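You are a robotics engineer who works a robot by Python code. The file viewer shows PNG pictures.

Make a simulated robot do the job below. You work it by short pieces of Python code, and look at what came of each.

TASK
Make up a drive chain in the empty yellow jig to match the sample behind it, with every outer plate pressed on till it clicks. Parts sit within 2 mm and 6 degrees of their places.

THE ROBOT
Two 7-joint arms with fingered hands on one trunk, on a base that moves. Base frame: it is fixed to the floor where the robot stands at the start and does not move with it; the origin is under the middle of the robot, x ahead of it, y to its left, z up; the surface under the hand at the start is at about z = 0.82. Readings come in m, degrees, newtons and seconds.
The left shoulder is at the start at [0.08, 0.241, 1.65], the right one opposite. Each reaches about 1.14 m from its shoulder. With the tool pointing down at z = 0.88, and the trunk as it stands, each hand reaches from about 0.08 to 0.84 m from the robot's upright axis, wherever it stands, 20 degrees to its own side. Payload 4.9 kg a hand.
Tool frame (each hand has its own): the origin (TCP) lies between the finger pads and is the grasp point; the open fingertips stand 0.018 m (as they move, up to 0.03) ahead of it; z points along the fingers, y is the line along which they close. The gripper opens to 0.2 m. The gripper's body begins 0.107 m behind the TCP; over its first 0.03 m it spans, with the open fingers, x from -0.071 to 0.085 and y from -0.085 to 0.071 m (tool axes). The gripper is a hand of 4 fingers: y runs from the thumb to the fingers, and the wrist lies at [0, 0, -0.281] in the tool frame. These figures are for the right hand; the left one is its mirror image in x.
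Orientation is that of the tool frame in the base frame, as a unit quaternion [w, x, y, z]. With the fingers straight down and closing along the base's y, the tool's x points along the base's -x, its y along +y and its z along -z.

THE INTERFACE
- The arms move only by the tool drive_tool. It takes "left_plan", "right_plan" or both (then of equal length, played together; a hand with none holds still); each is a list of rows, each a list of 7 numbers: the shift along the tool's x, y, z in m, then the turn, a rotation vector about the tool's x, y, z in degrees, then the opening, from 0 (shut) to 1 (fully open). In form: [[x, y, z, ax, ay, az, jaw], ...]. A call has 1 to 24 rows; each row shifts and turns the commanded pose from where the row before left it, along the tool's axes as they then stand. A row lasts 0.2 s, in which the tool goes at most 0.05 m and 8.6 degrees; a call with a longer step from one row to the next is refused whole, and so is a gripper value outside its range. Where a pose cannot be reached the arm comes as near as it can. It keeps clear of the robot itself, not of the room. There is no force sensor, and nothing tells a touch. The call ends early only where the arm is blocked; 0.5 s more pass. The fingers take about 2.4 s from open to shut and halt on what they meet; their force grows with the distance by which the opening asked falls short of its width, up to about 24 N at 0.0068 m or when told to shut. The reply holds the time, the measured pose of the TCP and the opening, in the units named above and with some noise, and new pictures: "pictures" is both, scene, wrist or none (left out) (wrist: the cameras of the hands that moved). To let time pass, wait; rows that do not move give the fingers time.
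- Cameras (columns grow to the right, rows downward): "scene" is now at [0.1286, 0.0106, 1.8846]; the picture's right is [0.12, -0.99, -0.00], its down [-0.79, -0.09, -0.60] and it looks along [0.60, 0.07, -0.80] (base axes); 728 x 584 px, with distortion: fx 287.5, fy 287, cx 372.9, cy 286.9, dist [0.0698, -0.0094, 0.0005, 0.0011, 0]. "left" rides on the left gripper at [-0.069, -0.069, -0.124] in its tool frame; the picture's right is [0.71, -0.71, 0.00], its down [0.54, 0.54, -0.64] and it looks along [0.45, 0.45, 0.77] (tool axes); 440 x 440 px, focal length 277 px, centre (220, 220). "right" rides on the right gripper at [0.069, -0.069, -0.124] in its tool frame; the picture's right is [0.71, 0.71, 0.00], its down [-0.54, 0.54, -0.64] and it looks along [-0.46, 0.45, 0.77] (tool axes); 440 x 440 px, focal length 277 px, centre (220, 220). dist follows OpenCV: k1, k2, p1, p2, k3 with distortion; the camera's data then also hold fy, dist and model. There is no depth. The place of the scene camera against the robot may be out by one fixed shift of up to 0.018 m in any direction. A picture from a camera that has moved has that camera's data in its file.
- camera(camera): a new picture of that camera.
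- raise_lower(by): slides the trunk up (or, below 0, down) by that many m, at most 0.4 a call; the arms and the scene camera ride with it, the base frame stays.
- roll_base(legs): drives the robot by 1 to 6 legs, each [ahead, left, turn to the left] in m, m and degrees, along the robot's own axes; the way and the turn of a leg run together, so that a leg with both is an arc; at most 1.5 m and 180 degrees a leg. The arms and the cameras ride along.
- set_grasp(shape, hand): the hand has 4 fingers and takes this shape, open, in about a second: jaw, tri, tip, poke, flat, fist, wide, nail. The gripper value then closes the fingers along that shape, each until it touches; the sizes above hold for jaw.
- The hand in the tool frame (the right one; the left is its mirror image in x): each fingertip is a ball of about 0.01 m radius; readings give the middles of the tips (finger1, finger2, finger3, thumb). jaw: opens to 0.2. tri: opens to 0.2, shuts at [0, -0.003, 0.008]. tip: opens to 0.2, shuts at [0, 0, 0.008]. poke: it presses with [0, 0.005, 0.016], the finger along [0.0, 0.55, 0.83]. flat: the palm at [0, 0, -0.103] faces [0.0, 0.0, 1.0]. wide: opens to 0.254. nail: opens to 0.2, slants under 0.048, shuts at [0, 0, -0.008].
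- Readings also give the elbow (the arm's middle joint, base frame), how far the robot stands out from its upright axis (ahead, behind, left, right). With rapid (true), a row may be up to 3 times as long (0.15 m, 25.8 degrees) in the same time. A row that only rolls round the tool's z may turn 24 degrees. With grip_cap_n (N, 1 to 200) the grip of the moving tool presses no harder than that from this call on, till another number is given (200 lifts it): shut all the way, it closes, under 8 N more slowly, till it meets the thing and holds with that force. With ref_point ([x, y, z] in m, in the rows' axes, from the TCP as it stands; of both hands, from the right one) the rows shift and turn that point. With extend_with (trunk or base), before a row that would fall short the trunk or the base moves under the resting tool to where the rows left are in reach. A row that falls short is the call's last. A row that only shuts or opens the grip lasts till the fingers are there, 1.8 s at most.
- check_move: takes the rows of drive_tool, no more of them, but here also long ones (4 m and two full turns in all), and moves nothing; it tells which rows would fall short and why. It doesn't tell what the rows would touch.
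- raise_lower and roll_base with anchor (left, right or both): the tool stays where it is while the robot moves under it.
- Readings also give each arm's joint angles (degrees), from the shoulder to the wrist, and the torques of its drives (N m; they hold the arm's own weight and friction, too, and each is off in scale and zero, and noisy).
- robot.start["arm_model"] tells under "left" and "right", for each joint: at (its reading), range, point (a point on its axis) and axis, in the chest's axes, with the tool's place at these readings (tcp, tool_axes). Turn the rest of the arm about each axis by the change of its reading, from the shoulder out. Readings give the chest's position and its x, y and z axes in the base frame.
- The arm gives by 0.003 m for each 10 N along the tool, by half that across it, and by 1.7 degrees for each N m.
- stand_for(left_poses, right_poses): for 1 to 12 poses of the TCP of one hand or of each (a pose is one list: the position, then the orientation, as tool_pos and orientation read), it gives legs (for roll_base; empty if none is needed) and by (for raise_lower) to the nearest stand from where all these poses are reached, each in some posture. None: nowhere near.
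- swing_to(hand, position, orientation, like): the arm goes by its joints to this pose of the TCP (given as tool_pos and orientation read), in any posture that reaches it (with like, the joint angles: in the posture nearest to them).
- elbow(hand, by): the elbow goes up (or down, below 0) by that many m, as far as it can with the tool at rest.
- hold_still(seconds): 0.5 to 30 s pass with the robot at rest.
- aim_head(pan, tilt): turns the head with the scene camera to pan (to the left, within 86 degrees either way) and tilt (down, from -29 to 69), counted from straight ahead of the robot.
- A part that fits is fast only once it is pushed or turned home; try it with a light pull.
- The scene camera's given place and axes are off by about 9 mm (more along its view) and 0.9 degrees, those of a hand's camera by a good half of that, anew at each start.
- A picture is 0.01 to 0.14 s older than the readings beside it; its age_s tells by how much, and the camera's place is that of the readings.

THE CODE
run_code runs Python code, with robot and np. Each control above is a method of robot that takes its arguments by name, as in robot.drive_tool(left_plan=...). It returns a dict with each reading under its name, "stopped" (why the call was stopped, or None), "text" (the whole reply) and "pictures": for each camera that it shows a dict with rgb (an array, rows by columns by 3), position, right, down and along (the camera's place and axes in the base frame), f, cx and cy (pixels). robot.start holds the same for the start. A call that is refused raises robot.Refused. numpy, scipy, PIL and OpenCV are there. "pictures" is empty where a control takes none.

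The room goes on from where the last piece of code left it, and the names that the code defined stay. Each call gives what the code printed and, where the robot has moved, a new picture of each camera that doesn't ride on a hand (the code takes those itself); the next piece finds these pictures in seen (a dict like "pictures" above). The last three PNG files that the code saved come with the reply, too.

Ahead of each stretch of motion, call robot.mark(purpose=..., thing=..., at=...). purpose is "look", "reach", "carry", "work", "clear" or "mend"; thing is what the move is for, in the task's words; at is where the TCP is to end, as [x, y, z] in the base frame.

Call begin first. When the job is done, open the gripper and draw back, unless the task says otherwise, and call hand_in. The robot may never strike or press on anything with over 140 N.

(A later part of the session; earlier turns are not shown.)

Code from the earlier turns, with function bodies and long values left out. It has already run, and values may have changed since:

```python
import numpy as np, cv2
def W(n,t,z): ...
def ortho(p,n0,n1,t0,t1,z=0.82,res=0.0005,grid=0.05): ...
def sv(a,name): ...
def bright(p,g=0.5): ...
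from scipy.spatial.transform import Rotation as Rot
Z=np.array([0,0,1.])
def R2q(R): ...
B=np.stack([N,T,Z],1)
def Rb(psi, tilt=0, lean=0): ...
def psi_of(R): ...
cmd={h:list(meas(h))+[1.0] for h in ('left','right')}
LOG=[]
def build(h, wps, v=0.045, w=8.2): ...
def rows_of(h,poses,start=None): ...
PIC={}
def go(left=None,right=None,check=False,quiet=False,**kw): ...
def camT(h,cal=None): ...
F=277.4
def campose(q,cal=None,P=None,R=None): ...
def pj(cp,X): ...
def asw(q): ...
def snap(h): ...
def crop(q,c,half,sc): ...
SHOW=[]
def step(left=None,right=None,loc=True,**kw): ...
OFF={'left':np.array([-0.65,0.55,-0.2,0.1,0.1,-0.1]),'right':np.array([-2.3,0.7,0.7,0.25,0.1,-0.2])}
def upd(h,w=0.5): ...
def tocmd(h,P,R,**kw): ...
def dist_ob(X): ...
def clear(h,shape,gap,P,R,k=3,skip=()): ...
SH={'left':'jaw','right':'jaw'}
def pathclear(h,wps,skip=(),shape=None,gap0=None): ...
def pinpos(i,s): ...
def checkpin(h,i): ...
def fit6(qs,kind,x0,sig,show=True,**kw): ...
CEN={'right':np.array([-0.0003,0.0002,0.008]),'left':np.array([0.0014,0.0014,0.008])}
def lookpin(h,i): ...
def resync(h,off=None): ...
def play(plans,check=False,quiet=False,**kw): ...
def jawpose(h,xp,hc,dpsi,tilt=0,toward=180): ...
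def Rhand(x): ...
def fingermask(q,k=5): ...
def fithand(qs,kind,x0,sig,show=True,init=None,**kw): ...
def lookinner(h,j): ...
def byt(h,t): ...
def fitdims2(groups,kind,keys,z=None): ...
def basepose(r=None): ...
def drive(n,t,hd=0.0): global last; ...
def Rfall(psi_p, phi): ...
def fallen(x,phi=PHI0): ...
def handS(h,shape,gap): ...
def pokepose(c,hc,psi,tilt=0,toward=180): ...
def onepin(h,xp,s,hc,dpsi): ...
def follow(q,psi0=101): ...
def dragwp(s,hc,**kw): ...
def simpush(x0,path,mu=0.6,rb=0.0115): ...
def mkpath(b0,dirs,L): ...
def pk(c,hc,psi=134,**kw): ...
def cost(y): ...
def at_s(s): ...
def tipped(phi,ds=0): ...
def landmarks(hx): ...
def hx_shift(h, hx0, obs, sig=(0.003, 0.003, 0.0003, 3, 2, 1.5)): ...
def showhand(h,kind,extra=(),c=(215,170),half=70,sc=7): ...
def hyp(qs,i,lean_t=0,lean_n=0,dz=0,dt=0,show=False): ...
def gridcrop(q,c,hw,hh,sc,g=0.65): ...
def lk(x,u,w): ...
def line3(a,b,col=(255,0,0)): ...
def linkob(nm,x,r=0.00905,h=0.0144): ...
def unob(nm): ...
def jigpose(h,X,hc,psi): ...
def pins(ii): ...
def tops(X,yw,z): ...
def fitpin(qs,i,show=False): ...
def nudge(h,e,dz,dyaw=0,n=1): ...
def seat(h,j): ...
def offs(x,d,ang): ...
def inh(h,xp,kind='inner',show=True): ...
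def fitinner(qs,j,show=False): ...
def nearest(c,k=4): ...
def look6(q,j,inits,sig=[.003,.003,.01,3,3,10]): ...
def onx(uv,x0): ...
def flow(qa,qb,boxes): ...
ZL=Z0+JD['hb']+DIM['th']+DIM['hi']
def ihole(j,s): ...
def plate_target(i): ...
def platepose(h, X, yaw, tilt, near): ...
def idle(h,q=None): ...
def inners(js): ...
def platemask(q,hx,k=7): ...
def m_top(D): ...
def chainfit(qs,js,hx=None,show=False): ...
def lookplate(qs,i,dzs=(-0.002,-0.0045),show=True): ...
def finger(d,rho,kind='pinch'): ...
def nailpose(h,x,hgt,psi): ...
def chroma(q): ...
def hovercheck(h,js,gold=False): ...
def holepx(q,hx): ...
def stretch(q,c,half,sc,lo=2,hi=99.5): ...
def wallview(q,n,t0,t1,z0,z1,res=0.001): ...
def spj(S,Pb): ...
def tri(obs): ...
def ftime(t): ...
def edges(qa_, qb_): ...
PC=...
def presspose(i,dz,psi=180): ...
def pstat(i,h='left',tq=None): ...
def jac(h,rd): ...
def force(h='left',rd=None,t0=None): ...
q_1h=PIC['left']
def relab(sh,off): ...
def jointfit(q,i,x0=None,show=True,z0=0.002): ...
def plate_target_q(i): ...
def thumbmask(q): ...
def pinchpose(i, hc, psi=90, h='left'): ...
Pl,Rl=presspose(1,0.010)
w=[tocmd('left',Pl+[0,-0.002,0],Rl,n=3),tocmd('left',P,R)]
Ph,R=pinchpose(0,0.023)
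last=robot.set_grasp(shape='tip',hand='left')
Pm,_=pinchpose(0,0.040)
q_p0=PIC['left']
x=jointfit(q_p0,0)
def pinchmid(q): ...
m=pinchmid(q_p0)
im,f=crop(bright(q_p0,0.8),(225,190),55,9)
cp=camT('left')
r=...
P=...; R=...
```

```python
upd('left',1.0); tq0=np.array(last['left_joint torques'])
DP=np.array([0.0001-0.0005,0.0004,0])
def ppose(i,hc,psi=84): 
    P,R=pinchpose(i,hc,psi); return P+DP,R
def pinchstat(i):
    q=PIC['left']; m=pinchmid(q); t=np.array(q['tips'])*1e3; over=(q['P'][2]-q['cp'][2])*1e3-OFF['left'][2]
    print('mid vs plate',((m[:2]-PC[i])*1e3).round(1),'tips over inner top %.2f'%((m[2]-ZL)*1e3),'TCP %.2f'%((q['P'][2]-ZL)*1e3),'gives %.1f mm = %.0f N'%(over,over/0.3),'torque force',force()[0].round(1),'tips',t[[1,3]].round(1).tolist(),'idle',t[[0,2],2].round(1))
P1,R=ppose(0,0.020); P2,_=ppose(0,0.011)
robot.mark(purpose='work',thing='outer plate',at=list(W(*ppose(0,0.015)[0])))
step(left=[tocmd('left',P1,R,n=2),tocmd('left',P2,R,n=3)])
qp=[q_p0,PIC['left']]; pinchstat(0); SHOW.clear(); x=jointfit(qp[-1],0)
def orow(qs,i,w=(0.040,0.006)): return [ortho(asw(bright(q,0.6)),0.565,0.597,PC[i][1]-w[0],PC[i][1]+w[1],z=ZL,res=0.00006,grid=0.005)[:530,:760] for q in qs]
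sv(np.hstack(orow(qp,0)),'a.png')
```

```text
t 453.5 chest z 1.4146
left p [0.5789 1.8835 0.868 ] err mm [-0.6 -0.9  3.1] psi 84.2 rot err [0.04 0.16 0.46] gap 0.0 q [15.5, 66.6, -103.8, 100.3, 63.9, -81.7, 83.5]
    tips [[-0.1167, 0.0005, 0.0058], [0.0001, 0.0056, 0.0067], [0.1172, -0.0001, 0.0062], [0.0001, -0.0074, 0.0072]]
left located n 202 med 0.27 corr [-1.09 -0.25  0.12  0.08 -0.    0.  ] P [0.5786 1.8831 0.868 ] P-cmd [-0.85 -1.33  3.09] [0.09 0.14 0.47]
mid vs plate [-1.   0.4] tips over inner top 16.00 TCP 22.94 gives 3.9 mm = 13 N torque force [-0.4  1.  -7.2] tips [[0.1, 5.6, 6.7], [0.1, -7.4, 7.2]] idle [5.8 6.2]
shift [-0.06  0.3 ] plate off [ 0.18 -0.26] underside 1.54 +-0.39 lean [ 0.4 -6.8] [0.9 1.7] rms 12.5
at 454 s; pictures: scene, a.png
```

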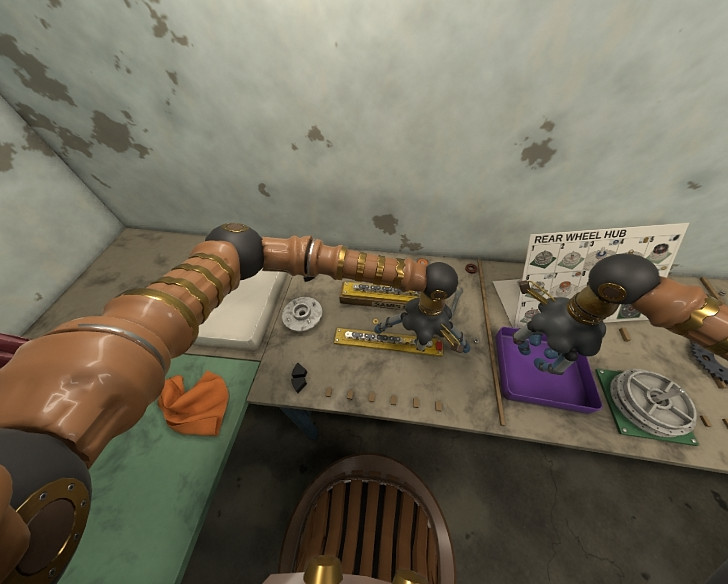

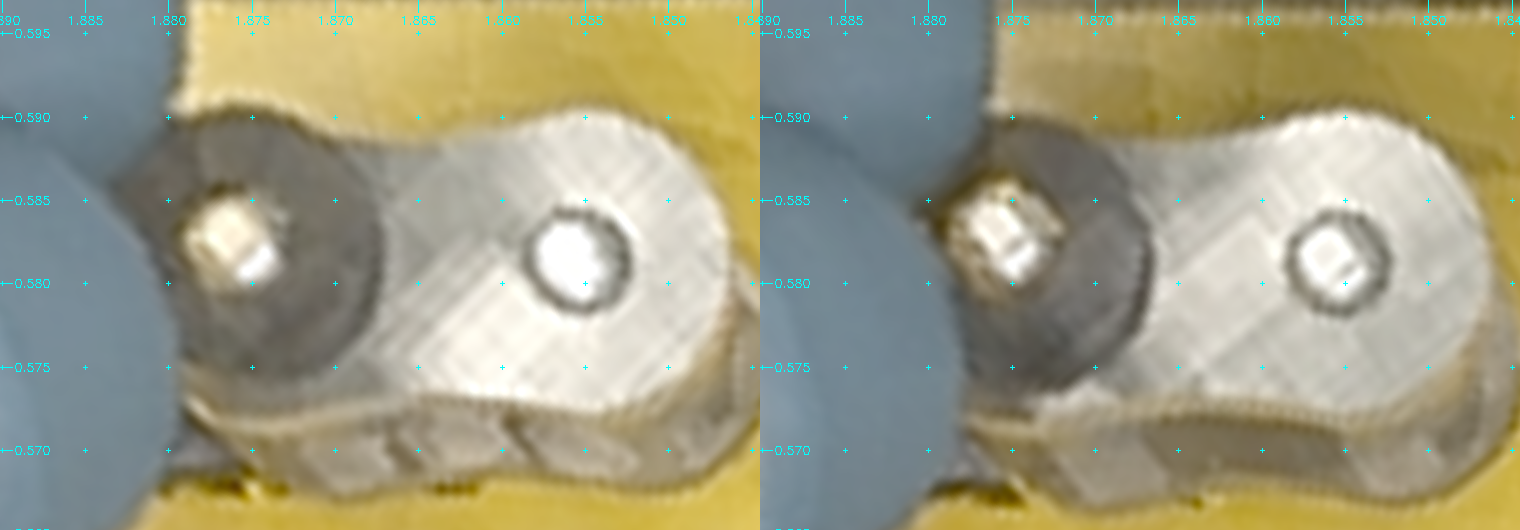

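```python
r=robot.camera(camera='left'); print([k for k in r.keys()]); print(r['text'][:600])
for q in LOG:
    if 'tips' in q:
        t=np.array(q['tips'])*1e3
        if abs(t[0,0])>100 and abs(t[1,1])<16: print(q.get('id'),q['h'][0],t[[1,3],1:].round().astype(int).tolist(),t[0,[0,2]].round().tolist(),end=' | ')
```

```text
['stopped', 'text', 'taken', 'pictures']
taken
10 r [[11, 8], [-10, 8]] [133.0, -2.0] | 13 r [[11, 8], [-10, 8]] [117.0, 6.0] | 14 l [[10, 8], [-9, 8]] [-139.0, -7.0] | 15 l [[10, 8], [-9, 8]] [-123.0, 5.0] | 16 l [[12, 8], [-9, 8]] [-130.0, -1.0] | 17 l [[12, 8], [-9, 8]] [-130.0, -1.0] | 18 l [[11, 8], [-9, 8]] [-116.0, 5.0] | 20 r [[10, 8], [-10, 8]] [116.0, 7.0] | 22 r [[11, 8], [-10, 8]] [116.0, 7.0] | 189 r [[15, -8], [-14, -8]] [143.0, -12.0] | 190 r [[15, -8], [-14, -8]] [121.0, 3.0] | 191 r [[15, -8], [-14, -8]] [121.0, 3.0] | 192 r [[15, -8], [-14, -8]] [121.0, 3.0] | 193 r [[15, -8], [-14, -8]] [132.0, -3.0] | 194 r [[15, -8], [-14, -8]] [136.0, -5.0] | 195 r [[15, -8], [-14, -8]] [136.0, -5.0] | 196 r [[15, -8], [-14, -8]] [136.0, -5.0] | 197 r [[15, -8], [-14, -8]] [136.0, -5.0] | 198 r [[15, -8], [-14, -8]] [135.0, -4.0] | 199 r [[15, -8], [-14, -8]] [135.0, -4.0] | 200 r [[15, -8], [-14, -8]] [135.0, -4.0] | 201 r [[15, -8], [-14, -8]] [135.0, -4.0] | 212 r [[15, -7], [-14, -8]] [137.0, -5.0] | 213 l [[15, -8], [-13, -7]] [-138.0, -7.0] | 214 r [[15, -7], [-14, -7]] [132.0, -4.0] | 215 l [[15, -7], [-14, -7]] [-135.0, -3.0] | 216 l [[15, -7], [-14, -7]] [-135.0, -3.0] | 217 l [[15, -7], [-14, -7]] [-135.0, -3.0] | 218 l [[15, -7], [-14, -7]] [-135.0, -3.0] | 219 r [[15, -7], [-14, -7]] [132.0, -4.0] | 220 r [[15, -7], [-14, -7]] [132.0, -4.0] | 221 r [[15, -7], [-14, -7]] [132.0, -4.0] | 222 r [[15, -7], [-14, -7]] [132.0, -4.0] | 223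 r [[15, -7], [-14, -7]] [132.0, -4.0] | 224 r [[15, -7], [-14, -7]] [132.0, -4.0] | 225 r [[14, -7], [-14, -7]] [137.0, -6.0] | 226 l [[15, -9], [-13, -7]] [-140.0, -8.0] | 227 r [[14, -7], [-14, -7]] [137.0, -6.0] | 228 r [[14, -7], [-14, -7]] [137.0, -6.0] | 229 r [[14, -7], [-14, -7]] [137.0, -6.0] | 234 l [[16, -8], [-12, -8]] [-140.0, -8.0] | 235 l [[16, -8], [-12, -8]] [-140.0, -8.0] | 329 l [[7, 8], [-6, 7]] [-128.0, 0.0] | 330 l [[6, 7], [-7, 7]] [-117.0, 6.0] |
at 457 s; pictures: none, as the robot has not moved
```

```python
DP=DP+[0.0008,0,0]
P1,R=ppose(0,0.0105); P2,_=ppose(0,0.005)
step(left=[tocmd('left',P1,R,n=3),tocmd('left',P2,R,n=4)],grip_cap_n=6)
qp.append(PIC['left']); pinchstat(0); SHOW.clear(); x=jointfit(qp[-1],0)
o=orow(qp,0); sv(np.vstack([np.hstack(o[:2]),np.hstack([o[2],cv2.resize(crop(bright(qp[-1],0.8),(220,190),55,7)[0][:530,:760],(760,530))])]),'a.png')
```

```text
t 462.6 chest z 1.4153
left p [0.5808 1.8838 0.8662] err mm [ 0.5 -0.6  7.3] psi 84.1 rot err [0.04 0.16 0.36] gap 0.0 q [15.4, 66.4, -103.7, 99.8, 63.9, -81.7, 83.2]
    tips [[-0.1159, 0.0003, 0.0068], [0.0018, 0.0055, 0.0078], [0.1152, -0.0003, 0.0064], [0.0008, -0.0081, 0.0081]]
left located n 352 med 0.17 corr [-1.47 -0.7  -0.04  0.   -0.01  0.04] P [0.5794 1.8827 0.8666] P-cmd [-0.87 -1.72  7.7 ] [0.11 0.16 0.46]
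mid vs plate [-0.5  1.3] tips over inner top 13.62 TCP 21.56 gives 8.6 mm = 29 N torque force [  1.1   0.6 -22.7] tips [[1.8, 5.5, 7.8], [0.8, -8.1, 8.1]] idle [6.8 6.4]
shift [0.14 0.4 ] plate off [ 0.1  -0.16] underside 1.53 +-0.31 lean [-0.1 -8.5] [0.9 1.3] rms 13.8
at 463 s; pictures: scene, a.png
```

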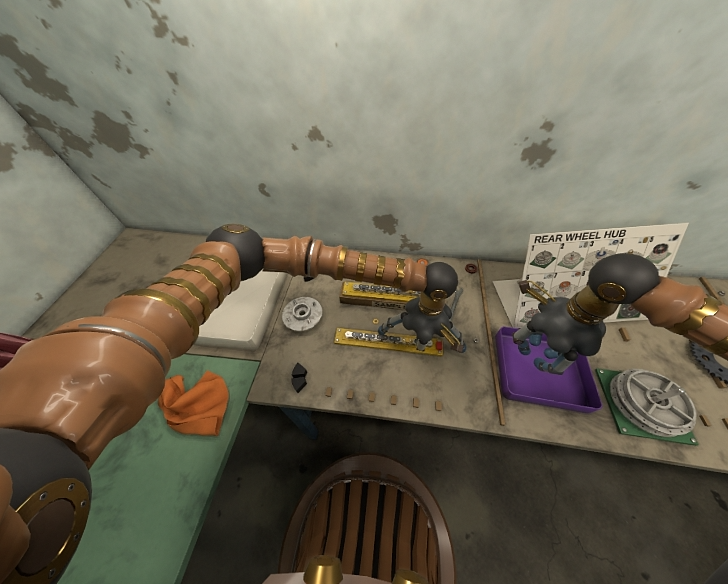

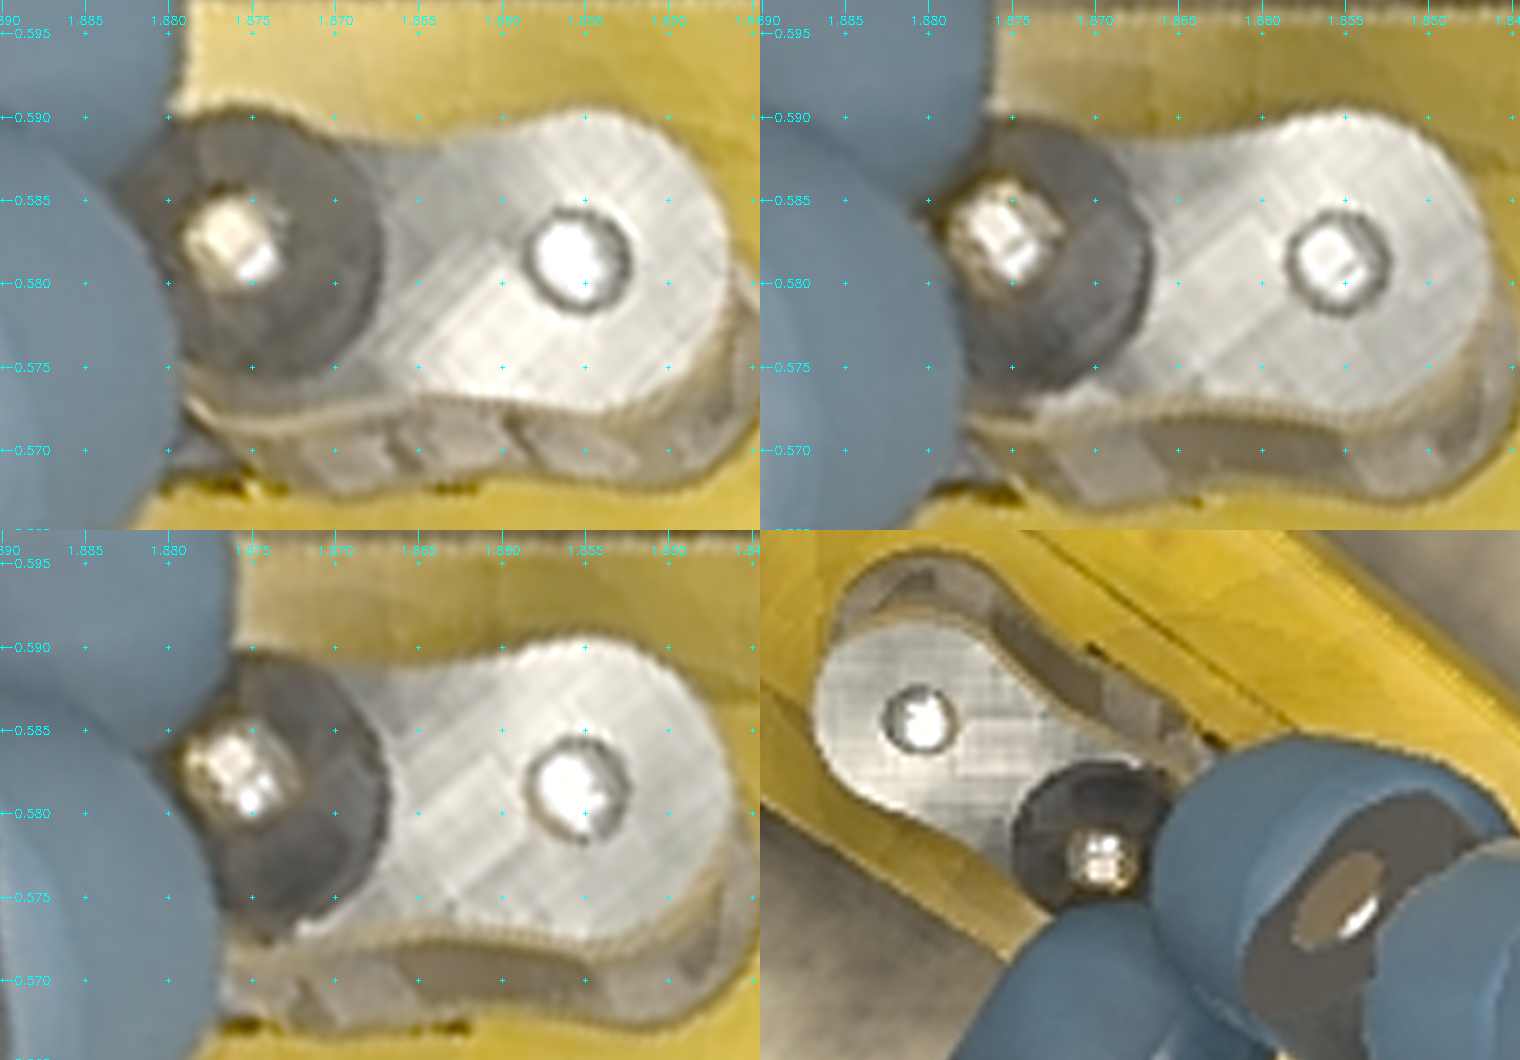

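```python
DP=DP+[0.0003,-0.0007,0]
P2,R=ppose(0,0.0005)
step(left=[tocmd('left',P2,R,n=3)])
qp.append(PIC['left']); pinchstat(0); SHOW.clear(); x=jointfit(qp[-1],0)
o=orow(qp,0); sv(np.vstack([np.hstack(o[:2]),np.hstack(o[2:])]),'a.png')
```

```text
t 467.1 chest z 1.4157
left p [0.5813 1.8835 0.8659] err mm [ 0.7 -0.2 11.5] psi 84.1 rot err [0.1  0.26 0.36] gap 0.0 q [15.3, 66.3, -103.6, 99.4, 64.0, -81.7, 82.9]
    tips [[-0.1159, 0.0003, 0.0068], [0.0018, 0.0055, 0.0078], [0.1152, -0.0003, 0.0064], [0.0008, -0.0081, 0.0081]]
left located n 505 med 0.15 corr [-1.07 -0.69  0.26  0.04 -0.03  0.01] P [0.5799 1.8824 0.8664] P-cmd [-0.66 -1.28 11.99] [0.11 0.2  0.45]
mid vs plate [0. 1.] tips over inner top 13.40 TCP 21.34 gives 12.8 mm = 43 N torque force [  2.6  -3.1 -31.4] tips [[1.8, 5.5, 7.8], [0.8, -8.1, 8.1]] idle [6.8 6.4]
shift [0.11 0.29] plate off [ 0.13 -0.2 ] underside 1.99 +-0.38 lean [-0.1 -7.3] [0.9 1.5] rms 12.8
at 468 s; pictures: scene, a.png
```

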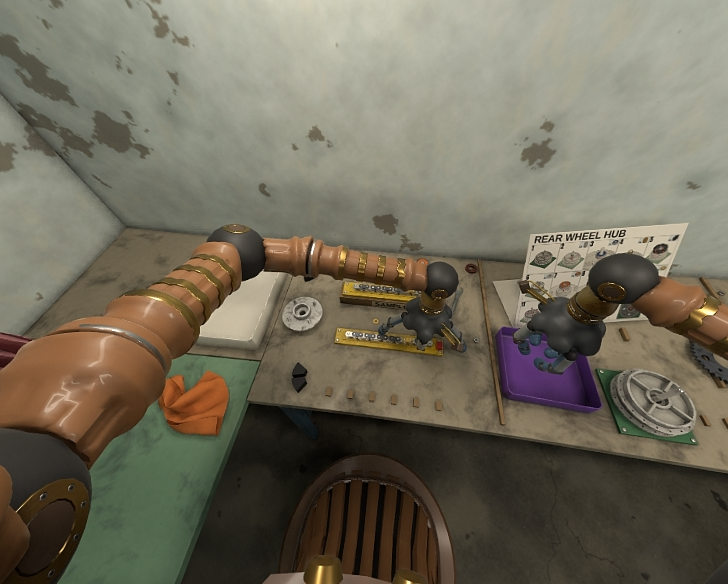

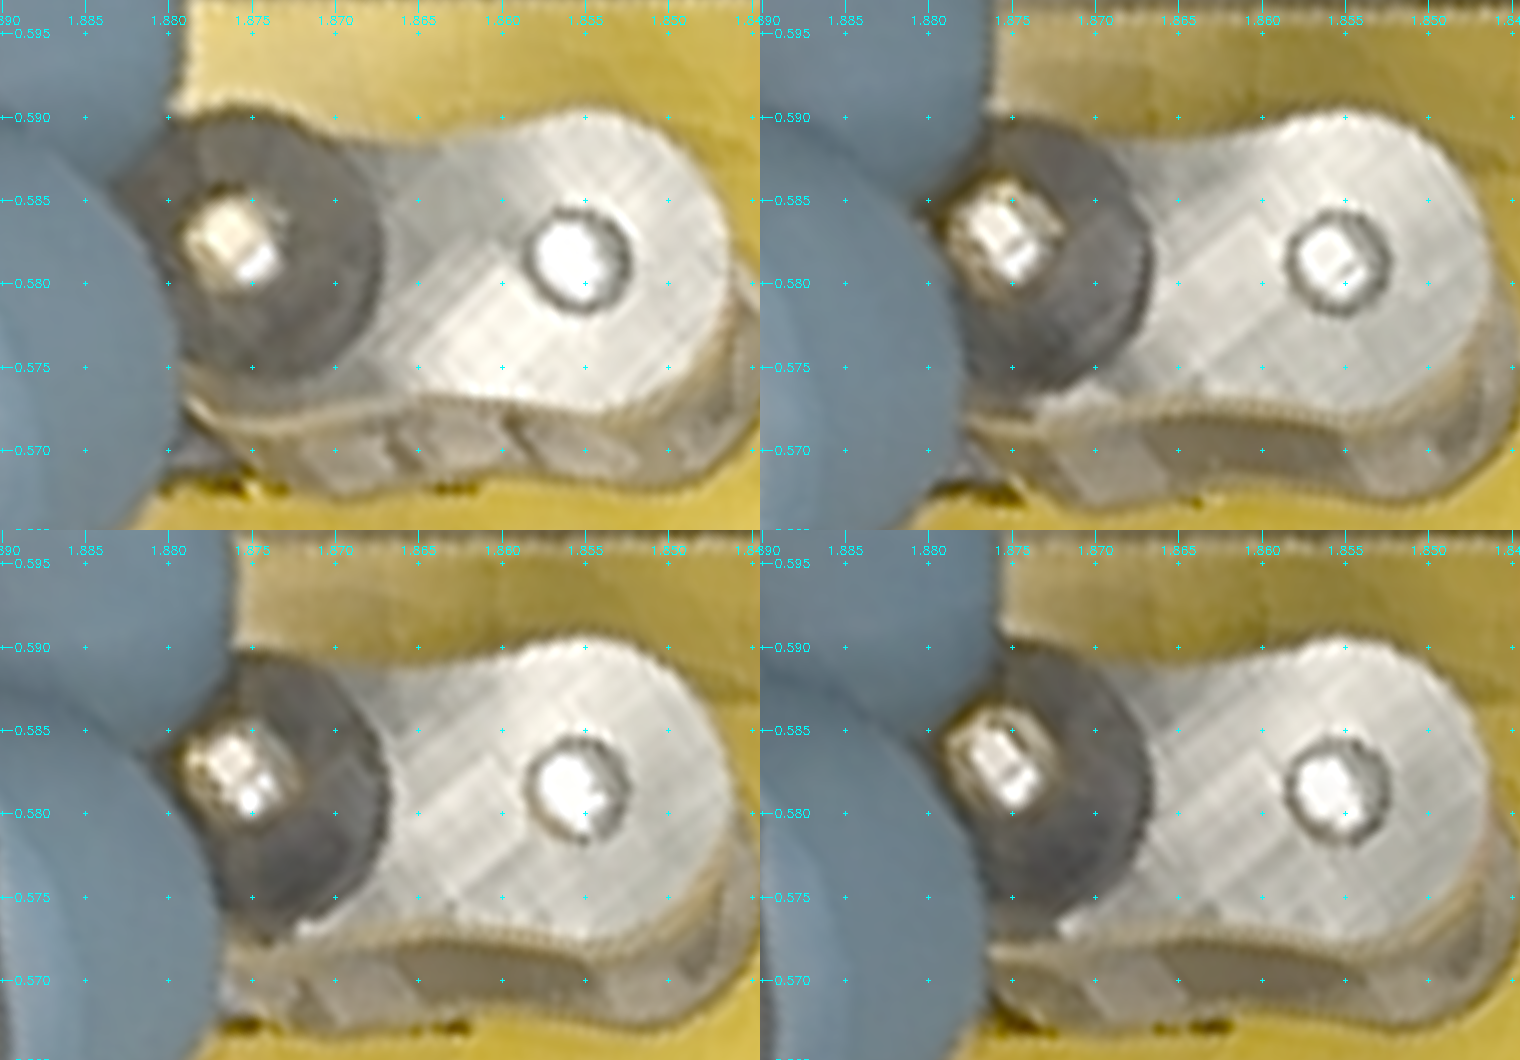

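```python
DP=np.array([0.0003,-0.0003,0])
Pa,R=ppose(0,0.019); Pb,_=ppose(0,0.027); Pc,_=ppose(1,0.026)
robot.mark(purpose='reach',thing='gold outer plate',at=list(W(*Pc)))
step(left=[tocmd('left',Pa,R,n=2),tocmd('left',Pb,R,n=1,g=0.03),tocmd('left',Pc,R,n=5,g=0.03)])
q_p1=PIC['left']; pinchstat(1); SHOW.clear(); x=jointfit(q_p1,0)
ims=[ortho(asw(bright(q,0.7)),0.565,0.597,1.840,1.930,z=ZL,res=0.00006,grid=0.005)[:530,:1500] for q in (q_p0,q_p1)]
sv(np.vstack(ims),'a.png')
```

```text
t 469.5 chest z 1.4158
left p [0.5801 1.9215 0.8787] err mm [-0.2 -0.8 -1.2] psi 84.1 rot err [0.1  0.26 0.36] gap 0.0059 q [20.8, 67.8, -105.1, 105.0, 64.2, -82.2, 82.9]
    tips [[-0.1454, 0.0001, -0.0138], [-0.001, 0.0129, 0.0077], [0.1464, 0.0004, -0.0127], [0.0001, -0.0122, 0.0076]]
left located n 137 med 0.31 corr [-1.71 -0.35  0.47  0.06  0.03 -0.06] P [0.5782 1.9208 0.8791] P-cmd [-2.08 -1.47 -0.73] [0.14 0.25 0.38]
mid vs plate [-0.4 -1.1] tips over inner top 26.47 TCP 34.12 gives 0.1 mm = 0 N torque force [-0.9  0.9  2.4] tips [[-1.0, 12.9, 7.7], [0.1, -12.2, 7.6]] idle [-13.8 -12.7]
shift [ 0.16 -0.1 ] plate off [ 0.09 -0.33] underside 2.12 +-0.21 lean [-0.3 -3.8] [0.7 0.5] rms 13.8
at 470 s; pictures: scene, a.png
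```

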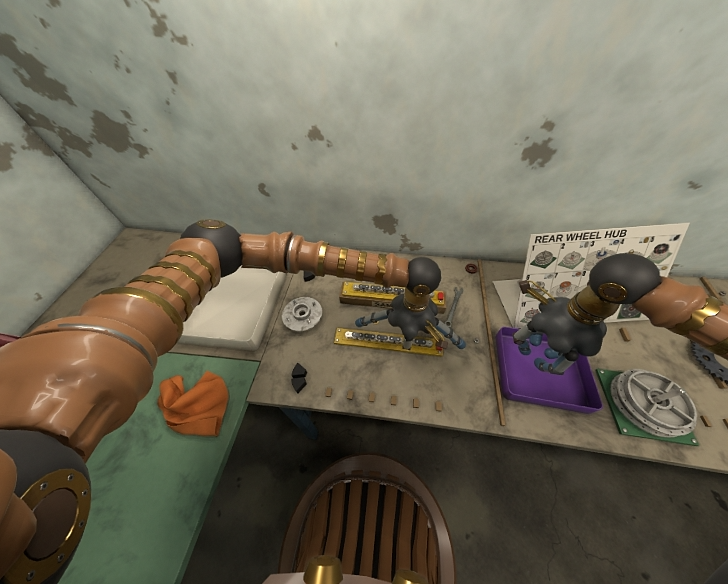

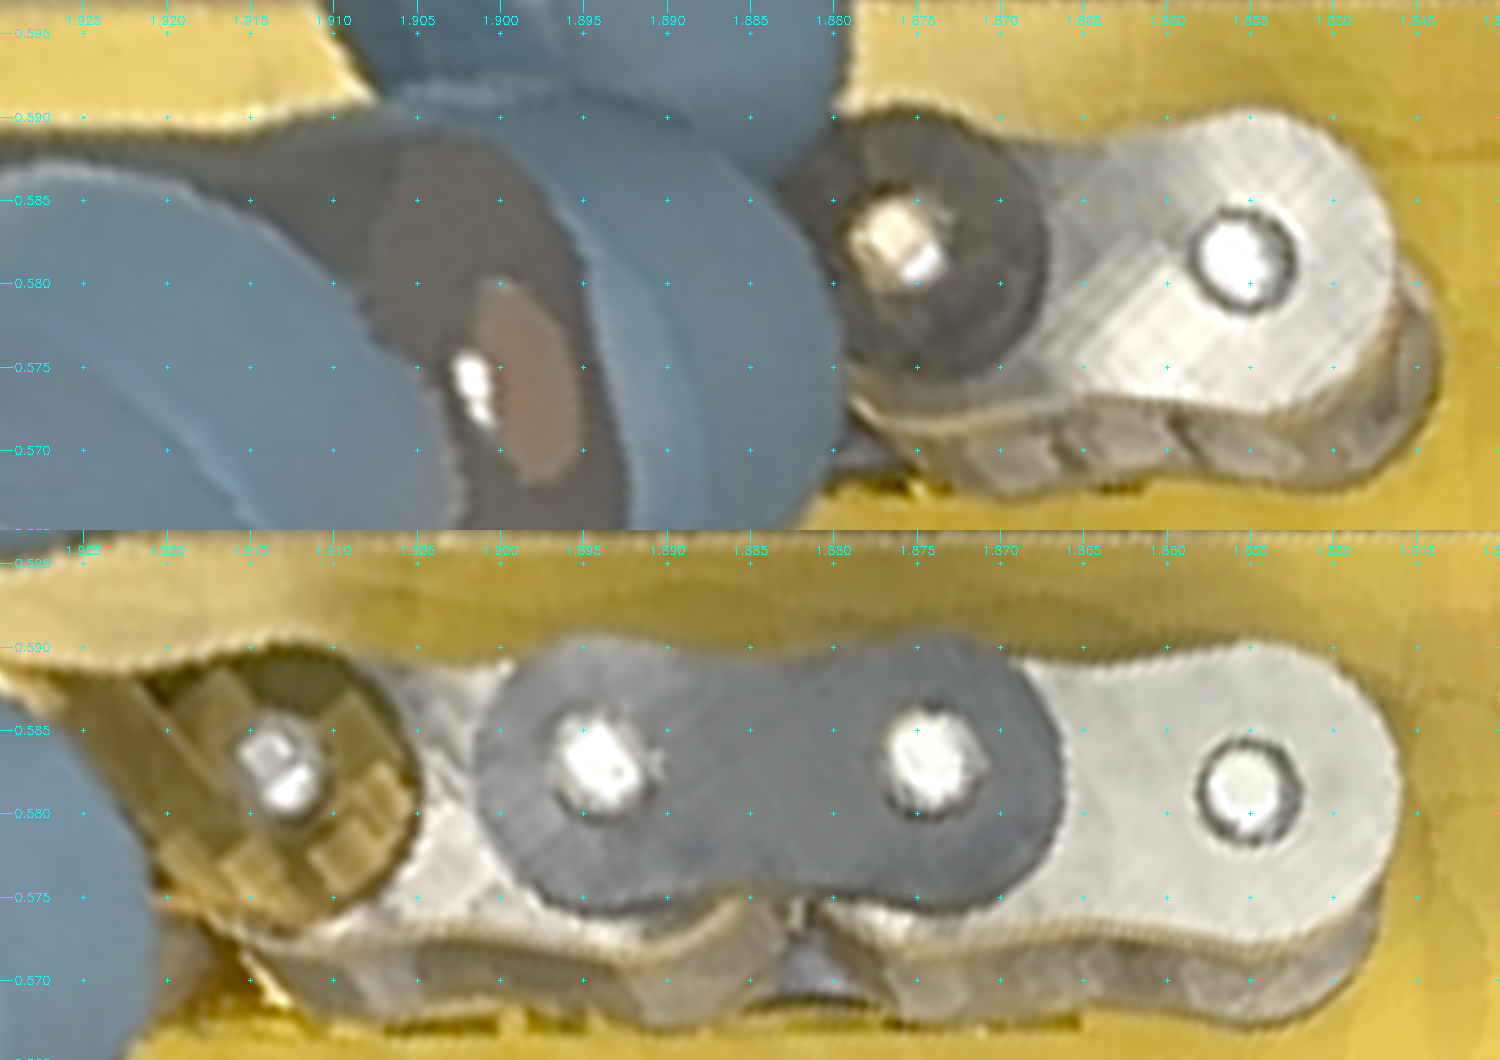

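```python
def pinview(q,X,half=0.011,z=ZL+0.0025,g=0.7):
    return ortho(asw(bright(q,g)),X[0]-half,X[0]+half,X[1]-half,X[1]+half,z=z,res=0.00005,grid=0)[:436,:436]
def lab_(im,s): im=im.copy(); cv2.putText(im,s,(5,20),0,0.6,(0,255,0),2); return im
pl=lambda i,s:PC[i]+[0,s*0.00956]
A=[lab_(pinview(q,pl(0,-1)),s) for q,s in ((q_p0,'before'),(qp[1],'10N'),(qp[2],'25N'),(qp[3],'38N'))]
Bq=[lab_(pinview(q_p1,pl(0,-1)),'after R'),lab_(pinview(q_p1,pl(0,1)),'after L'),lab_(pinview(q_p1,pl(1,-1)),'gold R'),lab_(pinview(q_1h,pl(0,-1)),'far side, after poke')]
sv(np.vstack([np.hstack(A),np.hstack(Bq)]),'a.png')
sv(cv2.resize(q_p1['rgb'],(1320,1320),interpolation=cv2.INTER_CUBIC),'b.png')
```

```text
at 470 s; pictures: a.png, b.png
```

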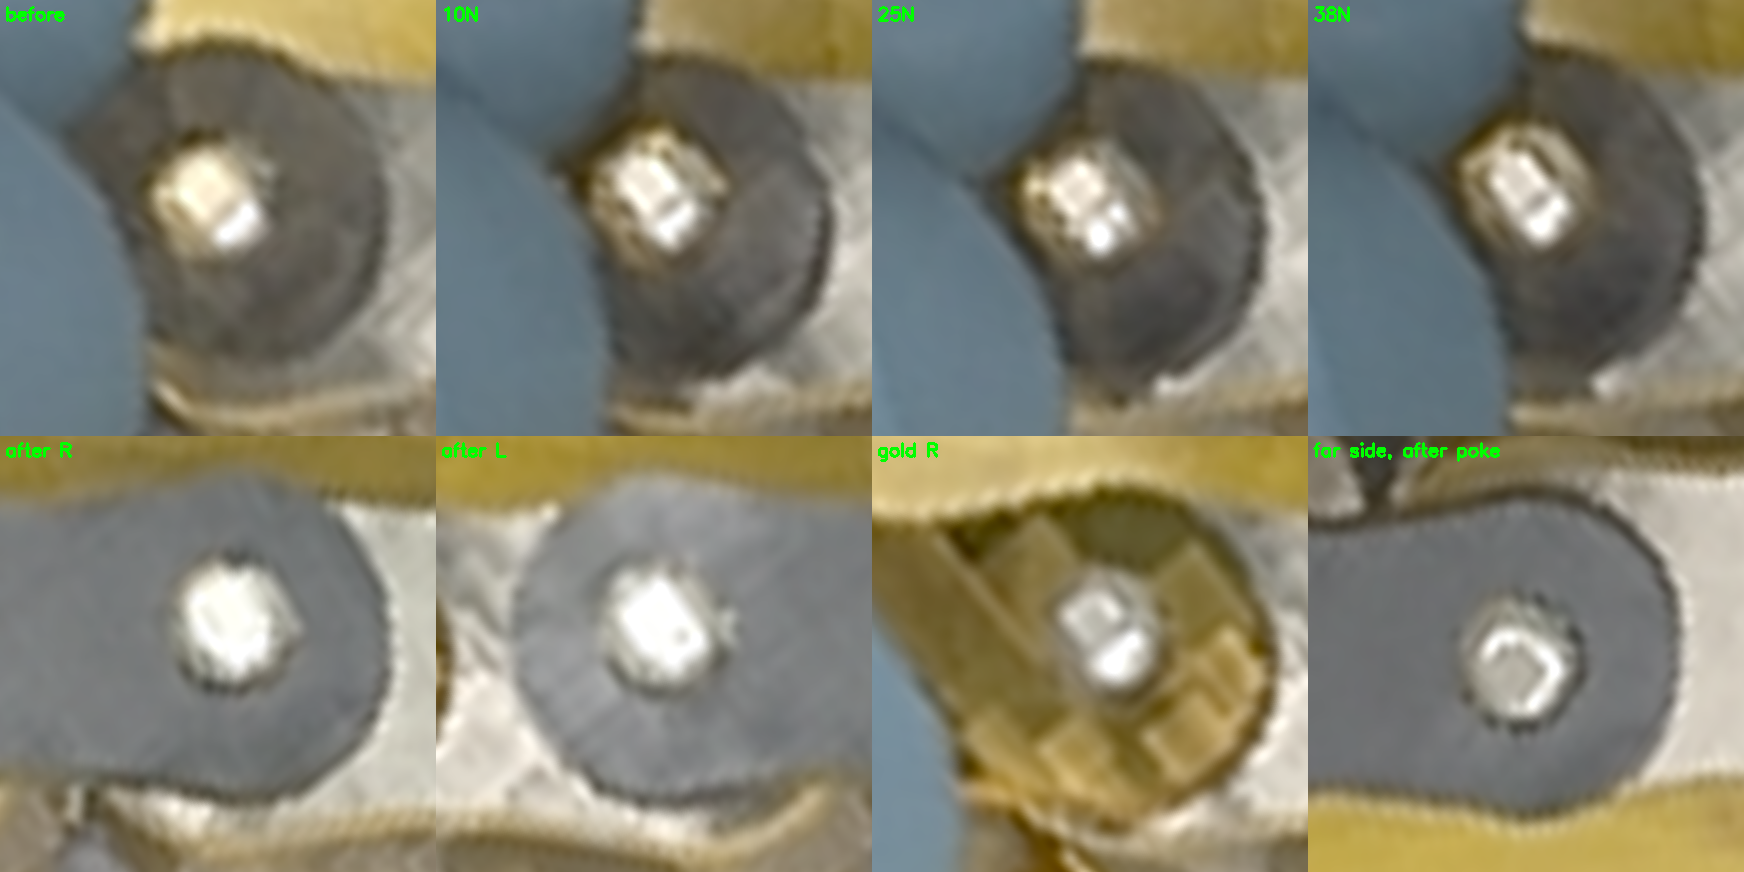

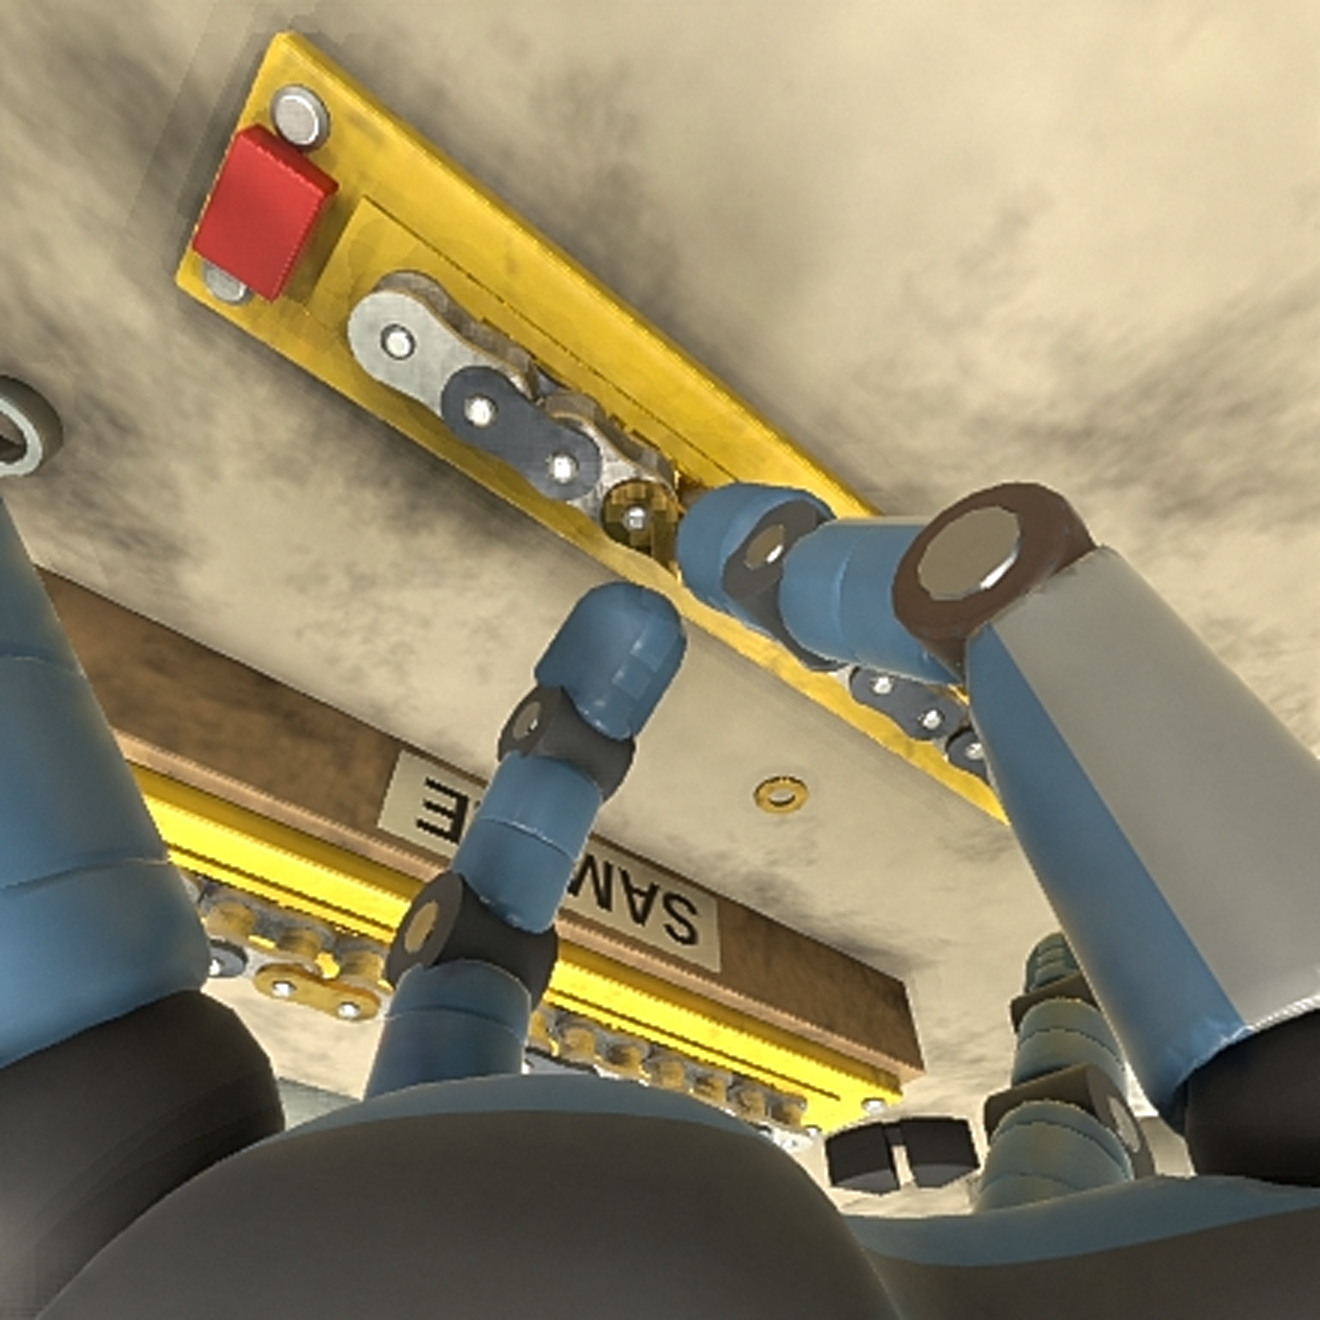

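```python
def sidepose(camp,theta,head=0,roll=0):
    th,hd=np.radians([theta,head]); f=np.array([np.cos(hd),np.sin(hd),0]); z=np.cos(th)*f-np.sin(th)*Z; d=-np.sin(th)*f-np.cos(th)*Z
    d=Rot.from_rotvec(z*np.radians(roll)).apply(d); e=np.cross(z,d); R=np.stack([(d+e)/2**.5,(e-d)/2**.5,z],1)
    return np.array(camp)-R@camT('right')[0],R
print(last['right_joint angles'],[l for l in last['text'].split('\n') if 'turn about' in l]); print(robot.start['arm_model']['right']['range'])
for th,hd,ro,cp_ in ((20,0,0,(0.315,1.97,0.885)),(20,15,0,(0.32,1.91,0.885)),(20,25,0,(0.33,1.86,0.885)),(25,25,0,(0.33,1.86,0.885)),(20,25,45,(0.33,1.86,0.885)),(20,25,-45,(0.33,1.86,0.885))):
    P,R=sidepose(cp_,th,hd,ro); pose=list(W(*P))+list(R2q(B@R))
    s=robot.stand_for(right_poses=[pose]); print(th,hd,ro,P.round(3),s['text'].replace('\n',' | '))
```

```text
[82.0, 73.0, -103.9, 130.8, 67.7, -90.8, 141.3] ["left joints allow a turn about the tool's z of: [260.0, -120.0]"]
[[-107.0, 107.0], [-66.0, 124.0], [-147.0, 147.0], [2.0, 147.0], [-164.0, 164.0], [-115.0, 115.0], [-172.0, 172.0]]
20 0 0 [0.466 1.971 0.936] legs: [] | by: -0.1
20 15 0 [0.465 1.949 0.936] legs: [] | by: 0.0
20 25 0 [0.466 1.924 0.936] legs: [] | by: 0.0
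25 25 0 [0.47  1.926 0.923] legs: [] | by: 0.0
20 25 45 [0.487 1.856 0.909] legs: [] | by: 0.0
20 25 -45 [0.427 1.984 0.908] legs: [] | by: 0.0
at 470 s; pictures: scene
```

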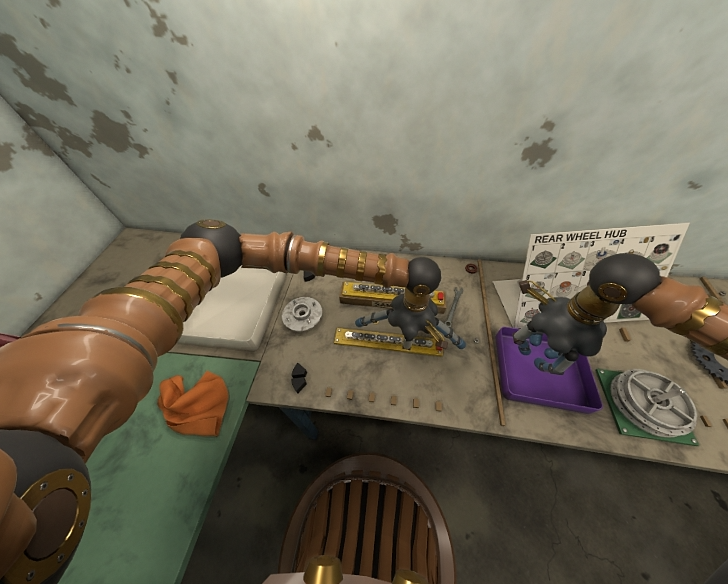

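```python
def sidepath(cp_,th,hd,ro,sense,n=24,mid=None):
    P1,R1=sidepose(cp_,th,hd,ro); P0,R0=cmd['right'][:2]
    z1=R1[:,2]; axs=np.cross(-Z,z1); ang=np.arccos(-z1[2]); axs/=np.linalg.norm(axs)
    Rv=Rot.from_rotvec(-axs*ang).as_matrix()@R1; psi1=psi_of(Rv)%360; psi0=psi_of(R0)
    if sense<0: psi1-=360
    w=[]
    for s in np.linspace(0,1,n+1)[1:]:
        p=P0+(P1-P0)*s
        if mid is not None: p=p+np.array(mid)*np.sin(np.pi*s)
        w.append(dict(p=p,R=Rot.from_rotvec(axs*ang*s).as_matrix()@Rb(psi0+(psi1-psi0)*s)))
    return w,psi1
for args in (((0.32,1.91,0.885),20,15,0),((0.33,1.86,0.885),20,25,0),((0.33,1.88,0.885),20,20,45)):
    for sense in (1,-1):
        w,p1=sidepath(*args,sense,mid=(-0.05,0,0.02)); print(args,sense,round(p1))
        rr=robot.check_move(right_plan=rows_of('right',[(x['p'],x['R'],0.15) for x in w])); print('   ',rr['text'][:700])
```

```text
((0.32, 1.91, 0.885), 20, 15, 0) 1 150
    right hand would fall short: row 6, 7, 8, 9, 10, 11, 12, 13, 14 (row 6: joint 4 at its end (1 is at the shoulder); short by 0.013 m and 5.0 degrees; another posture of the arm reaches the last pose; with extend_with the robot looks for a place from which the rows are in reach)
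right fingertips at the last pose, as now bent (base frame): [[1.606, 1.223, 0.918], [1.616, 1.217, 0.95], [1.602, 1.186, 0.951], [1.591, 1.191, 0.918]]
((0.32, 1.91, 0.885), 20, 15, 0) -1 -210
    right hand would fall short: row 6, 7, 8, 9, 10, 11, 12, 13, 14, 15, 16, 17, 18, 19, 20, 21, 22, 23, 24 (row 6: joint 4, 7 at its end (1 is at the shoulder); short by 0.013 m and 7.0 degrees; another posture of the arm reaches the last pose; with extend_with the robot looks for a place from which the rows are in reach)
right fingertips at the last pose, as now bent (base frame): [[1.606, 1.223, 0.918], [1.616, 1.218, 0.951], [1.602, 1.186, 0.951], [1.591, 1.191, 0.918]]
((0.33, 1.86, 0.885), 20, 25, 0) 1 160
    right hand would fall short: row 6, 7, 8, 9, 10, 11, 12, 13, 14, 15 (row 6: joint 4 at its end (1 is at the shoulder); short by 0.005 m and 2.0 degrees; another posture of the arm reaches the last pose; with extend_with the robot looks for a place from which the rows are in reach)
right fingertips at the last pose, as now bent (base frame): [[1.587, 1.204, 0.918], [1.599, 1.201, 0.95], [1.59, 1.167, 0.951], [1.578, 1.17, 0.918]]
((0.33, 1.86, 0.885), 20, 25, 0) -1 -200
    right hand would fall short: row 6, 7, 8, 9, 10, 11, 12, 13, 14, 15, 16, 17, 18, 19, 20, 21, 22, 23, 24 (row 6: joint 1, 4, 7 at its end (1 is at the shoulder); short by 0.005 m and 2.0 degrees; another posture of the arm reaches the last pose; with extend_with the robot looks for a place from which the rows are in reach)
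right fingertips at the last pose, as now bent (base frame): [[1.587, 1.205, 0.918], [1.599, 1.201, 0.95], [1.59, 1.168, 0.951], [1.578, 1.17, 0.918]]
((0.33, 1.88, 0.885), 20, 20, 45) 1 110
    right hand would fall short: row 7, 8, 9, 10, 11, 12, 13, 14, 15, 16, 18 (row 7: joint 4 at its end (1 is at the shoulder); short by 0.01 m and 4.0 degrees; another posture of the arm reaches the last pose; with extend_with the robot looks for a place from which the rows are in reach)
right fingertips at the last pose, as now bent (base frame): [[1.573, 1.148, 0.908], [1.572, 1.122, 0.931], [1.556, 1.101, 0.908], [1.557, 1.127, 0.884]]
((0.33, 1.88, 0.885), 20, 20, 45) -1 -250
    right hand would fall short: row 6, 7, 8, 9, 10, 11, 12, 13, 14, 15, 16, 17, 18, 19, 20, 21, 22, 23, 24 (row 6: joint 1, 4, 7 at its end (1 is at the shoulder); short by 0.012 m and 10.0 degrees; another posture of the arm reaches the last pose; with extend_with the robot looks for a place from which the rows are in reach)
right fingertips at the last pose, as now bent (base frame): [[1.573, 1.148, 0.908], [1.572, 1.122, 0.93], [1.556, 1.101, 0.908], [1.556, 1.127, 0.884]]
at 470 s; pictures: scene
```

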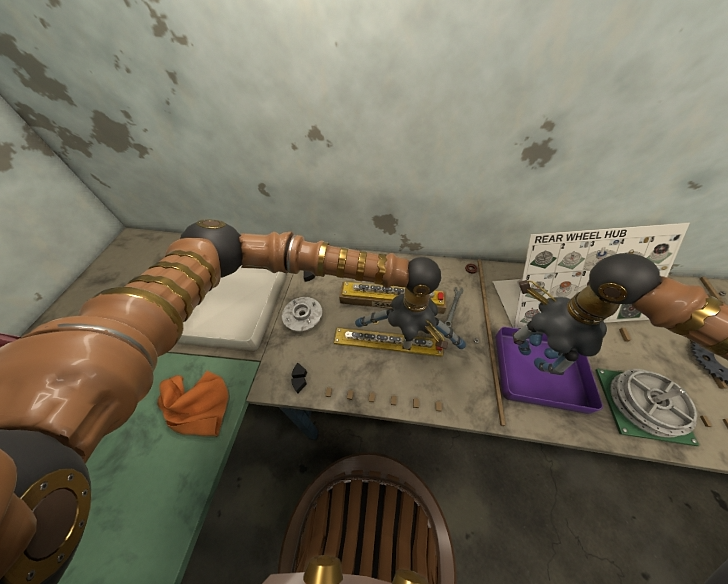

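```python
from scipy.interpolate import CubicSpline, PchipInterpolator
def Rside(psi,tilt,hd):
    f=np.array([np.cos(np.radians(hd)),np.sin(np.radians(hd)),0]); a=np.cross(-Z,f)
    return Rot.from_rotvec(a*np.radians(tilt)).as_matrix()@Rb(psi)
def spline(K,n):
    K=np.array(K,float); sp=PchipInterpolator(K[:,0],K[:,1:]); return [dict(p=v[:3],R=Rside(*v[3:])) for v in sp(np.linspace(0,K[-1,0],n+1)[1:])]
def handgap(wr,Pl,Rl,gl=0.006):
    Sl=handS('left','tip',gl); Xl=Sl[:,:3]@Rl.T+Pl; best=1e9
    Sr=handS('right','jaw',0.03)
    for x in wr:
        Xr=Sr[:,:3]@x['R'].T+x['p']; best=min(best,(np.linalg.norm(Xr[:,None]-Xl[None],axis=2)-Sr[:,3:]-Sl[:,3]).min())
    return round(best*1e3)
P1,R1=sidepose((0.318,1.925,0.88),20,12,0); print(P1, abs(Rside(147,70,12)-R1).max())
p0=cmd['right'][0]
K=[[0,*p0,psi_of(cmd['right'][1]),0,0],[0.3,0.55,1.60,0.96,50,38,0],[0.55,0.50,1.66,0.95,105,66,4],[0.75,0.465,1.79,0.94,140,70,9],[1,*P1,147,70,12]]
wS=spline(K,24)
rr=robot.check_move(right_plan=rows_of('right',[(x['p'],x['R'],0.15) for x in wS])); print(rr['text'][:500])
pathclear('right',wS); print('to left hand',handgap(wS,*cmd['left'][:2]),[handgap(wS[-1:],*ppose(i,0.013),gl=0) for i in range(6)],len(build('right',wS)))
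cp=campose(dict(h='right',P=P1,R=R1)); print([pj(cp,np.r_[PC[i],ZL]).round().tolist() for i in range(6)],cp[0])
sv(cv2.resize(snap('right')['rgb'],(660,660)),'a.png')
```

```text
[0.4652 1.9568 0.9312] 2.220446049250313e-16
right hand would fall short: row 11, 12, 13, 14, 15, 16, 17, 18, 19, 20, 21, 22, 23, 24 (row 11: joint 1, 3 at its end (1 is at the shoulder); short by 0.005 m and 3.0 degrees; another posture of the arm reaches the last pose; with extend_with the robot looks for a place from which the rows are in reach)
right fingertips at the last pose, as now bent (base frame): [[1.612, 1.228, 0.913], [1.622, 1.222, 0.945], [1.606, 1.192, 0.946], [1.595, 1.197, 0.913]]
right path clearance (35.6, 'ptray', 'row', 25, 'of', 37) low 46.8
to left hand 27 [48, 30, 25, 19, 26, 34] 37
[[97.0, 73.0], [147.0, 75.0], [193.0, 76.0], [237.0, 78.0], [277.0, 79.0], [315.0, 80.0]] [0.318 1.925 0.88 ]
at 470 s; pictures: scene, a.png
```

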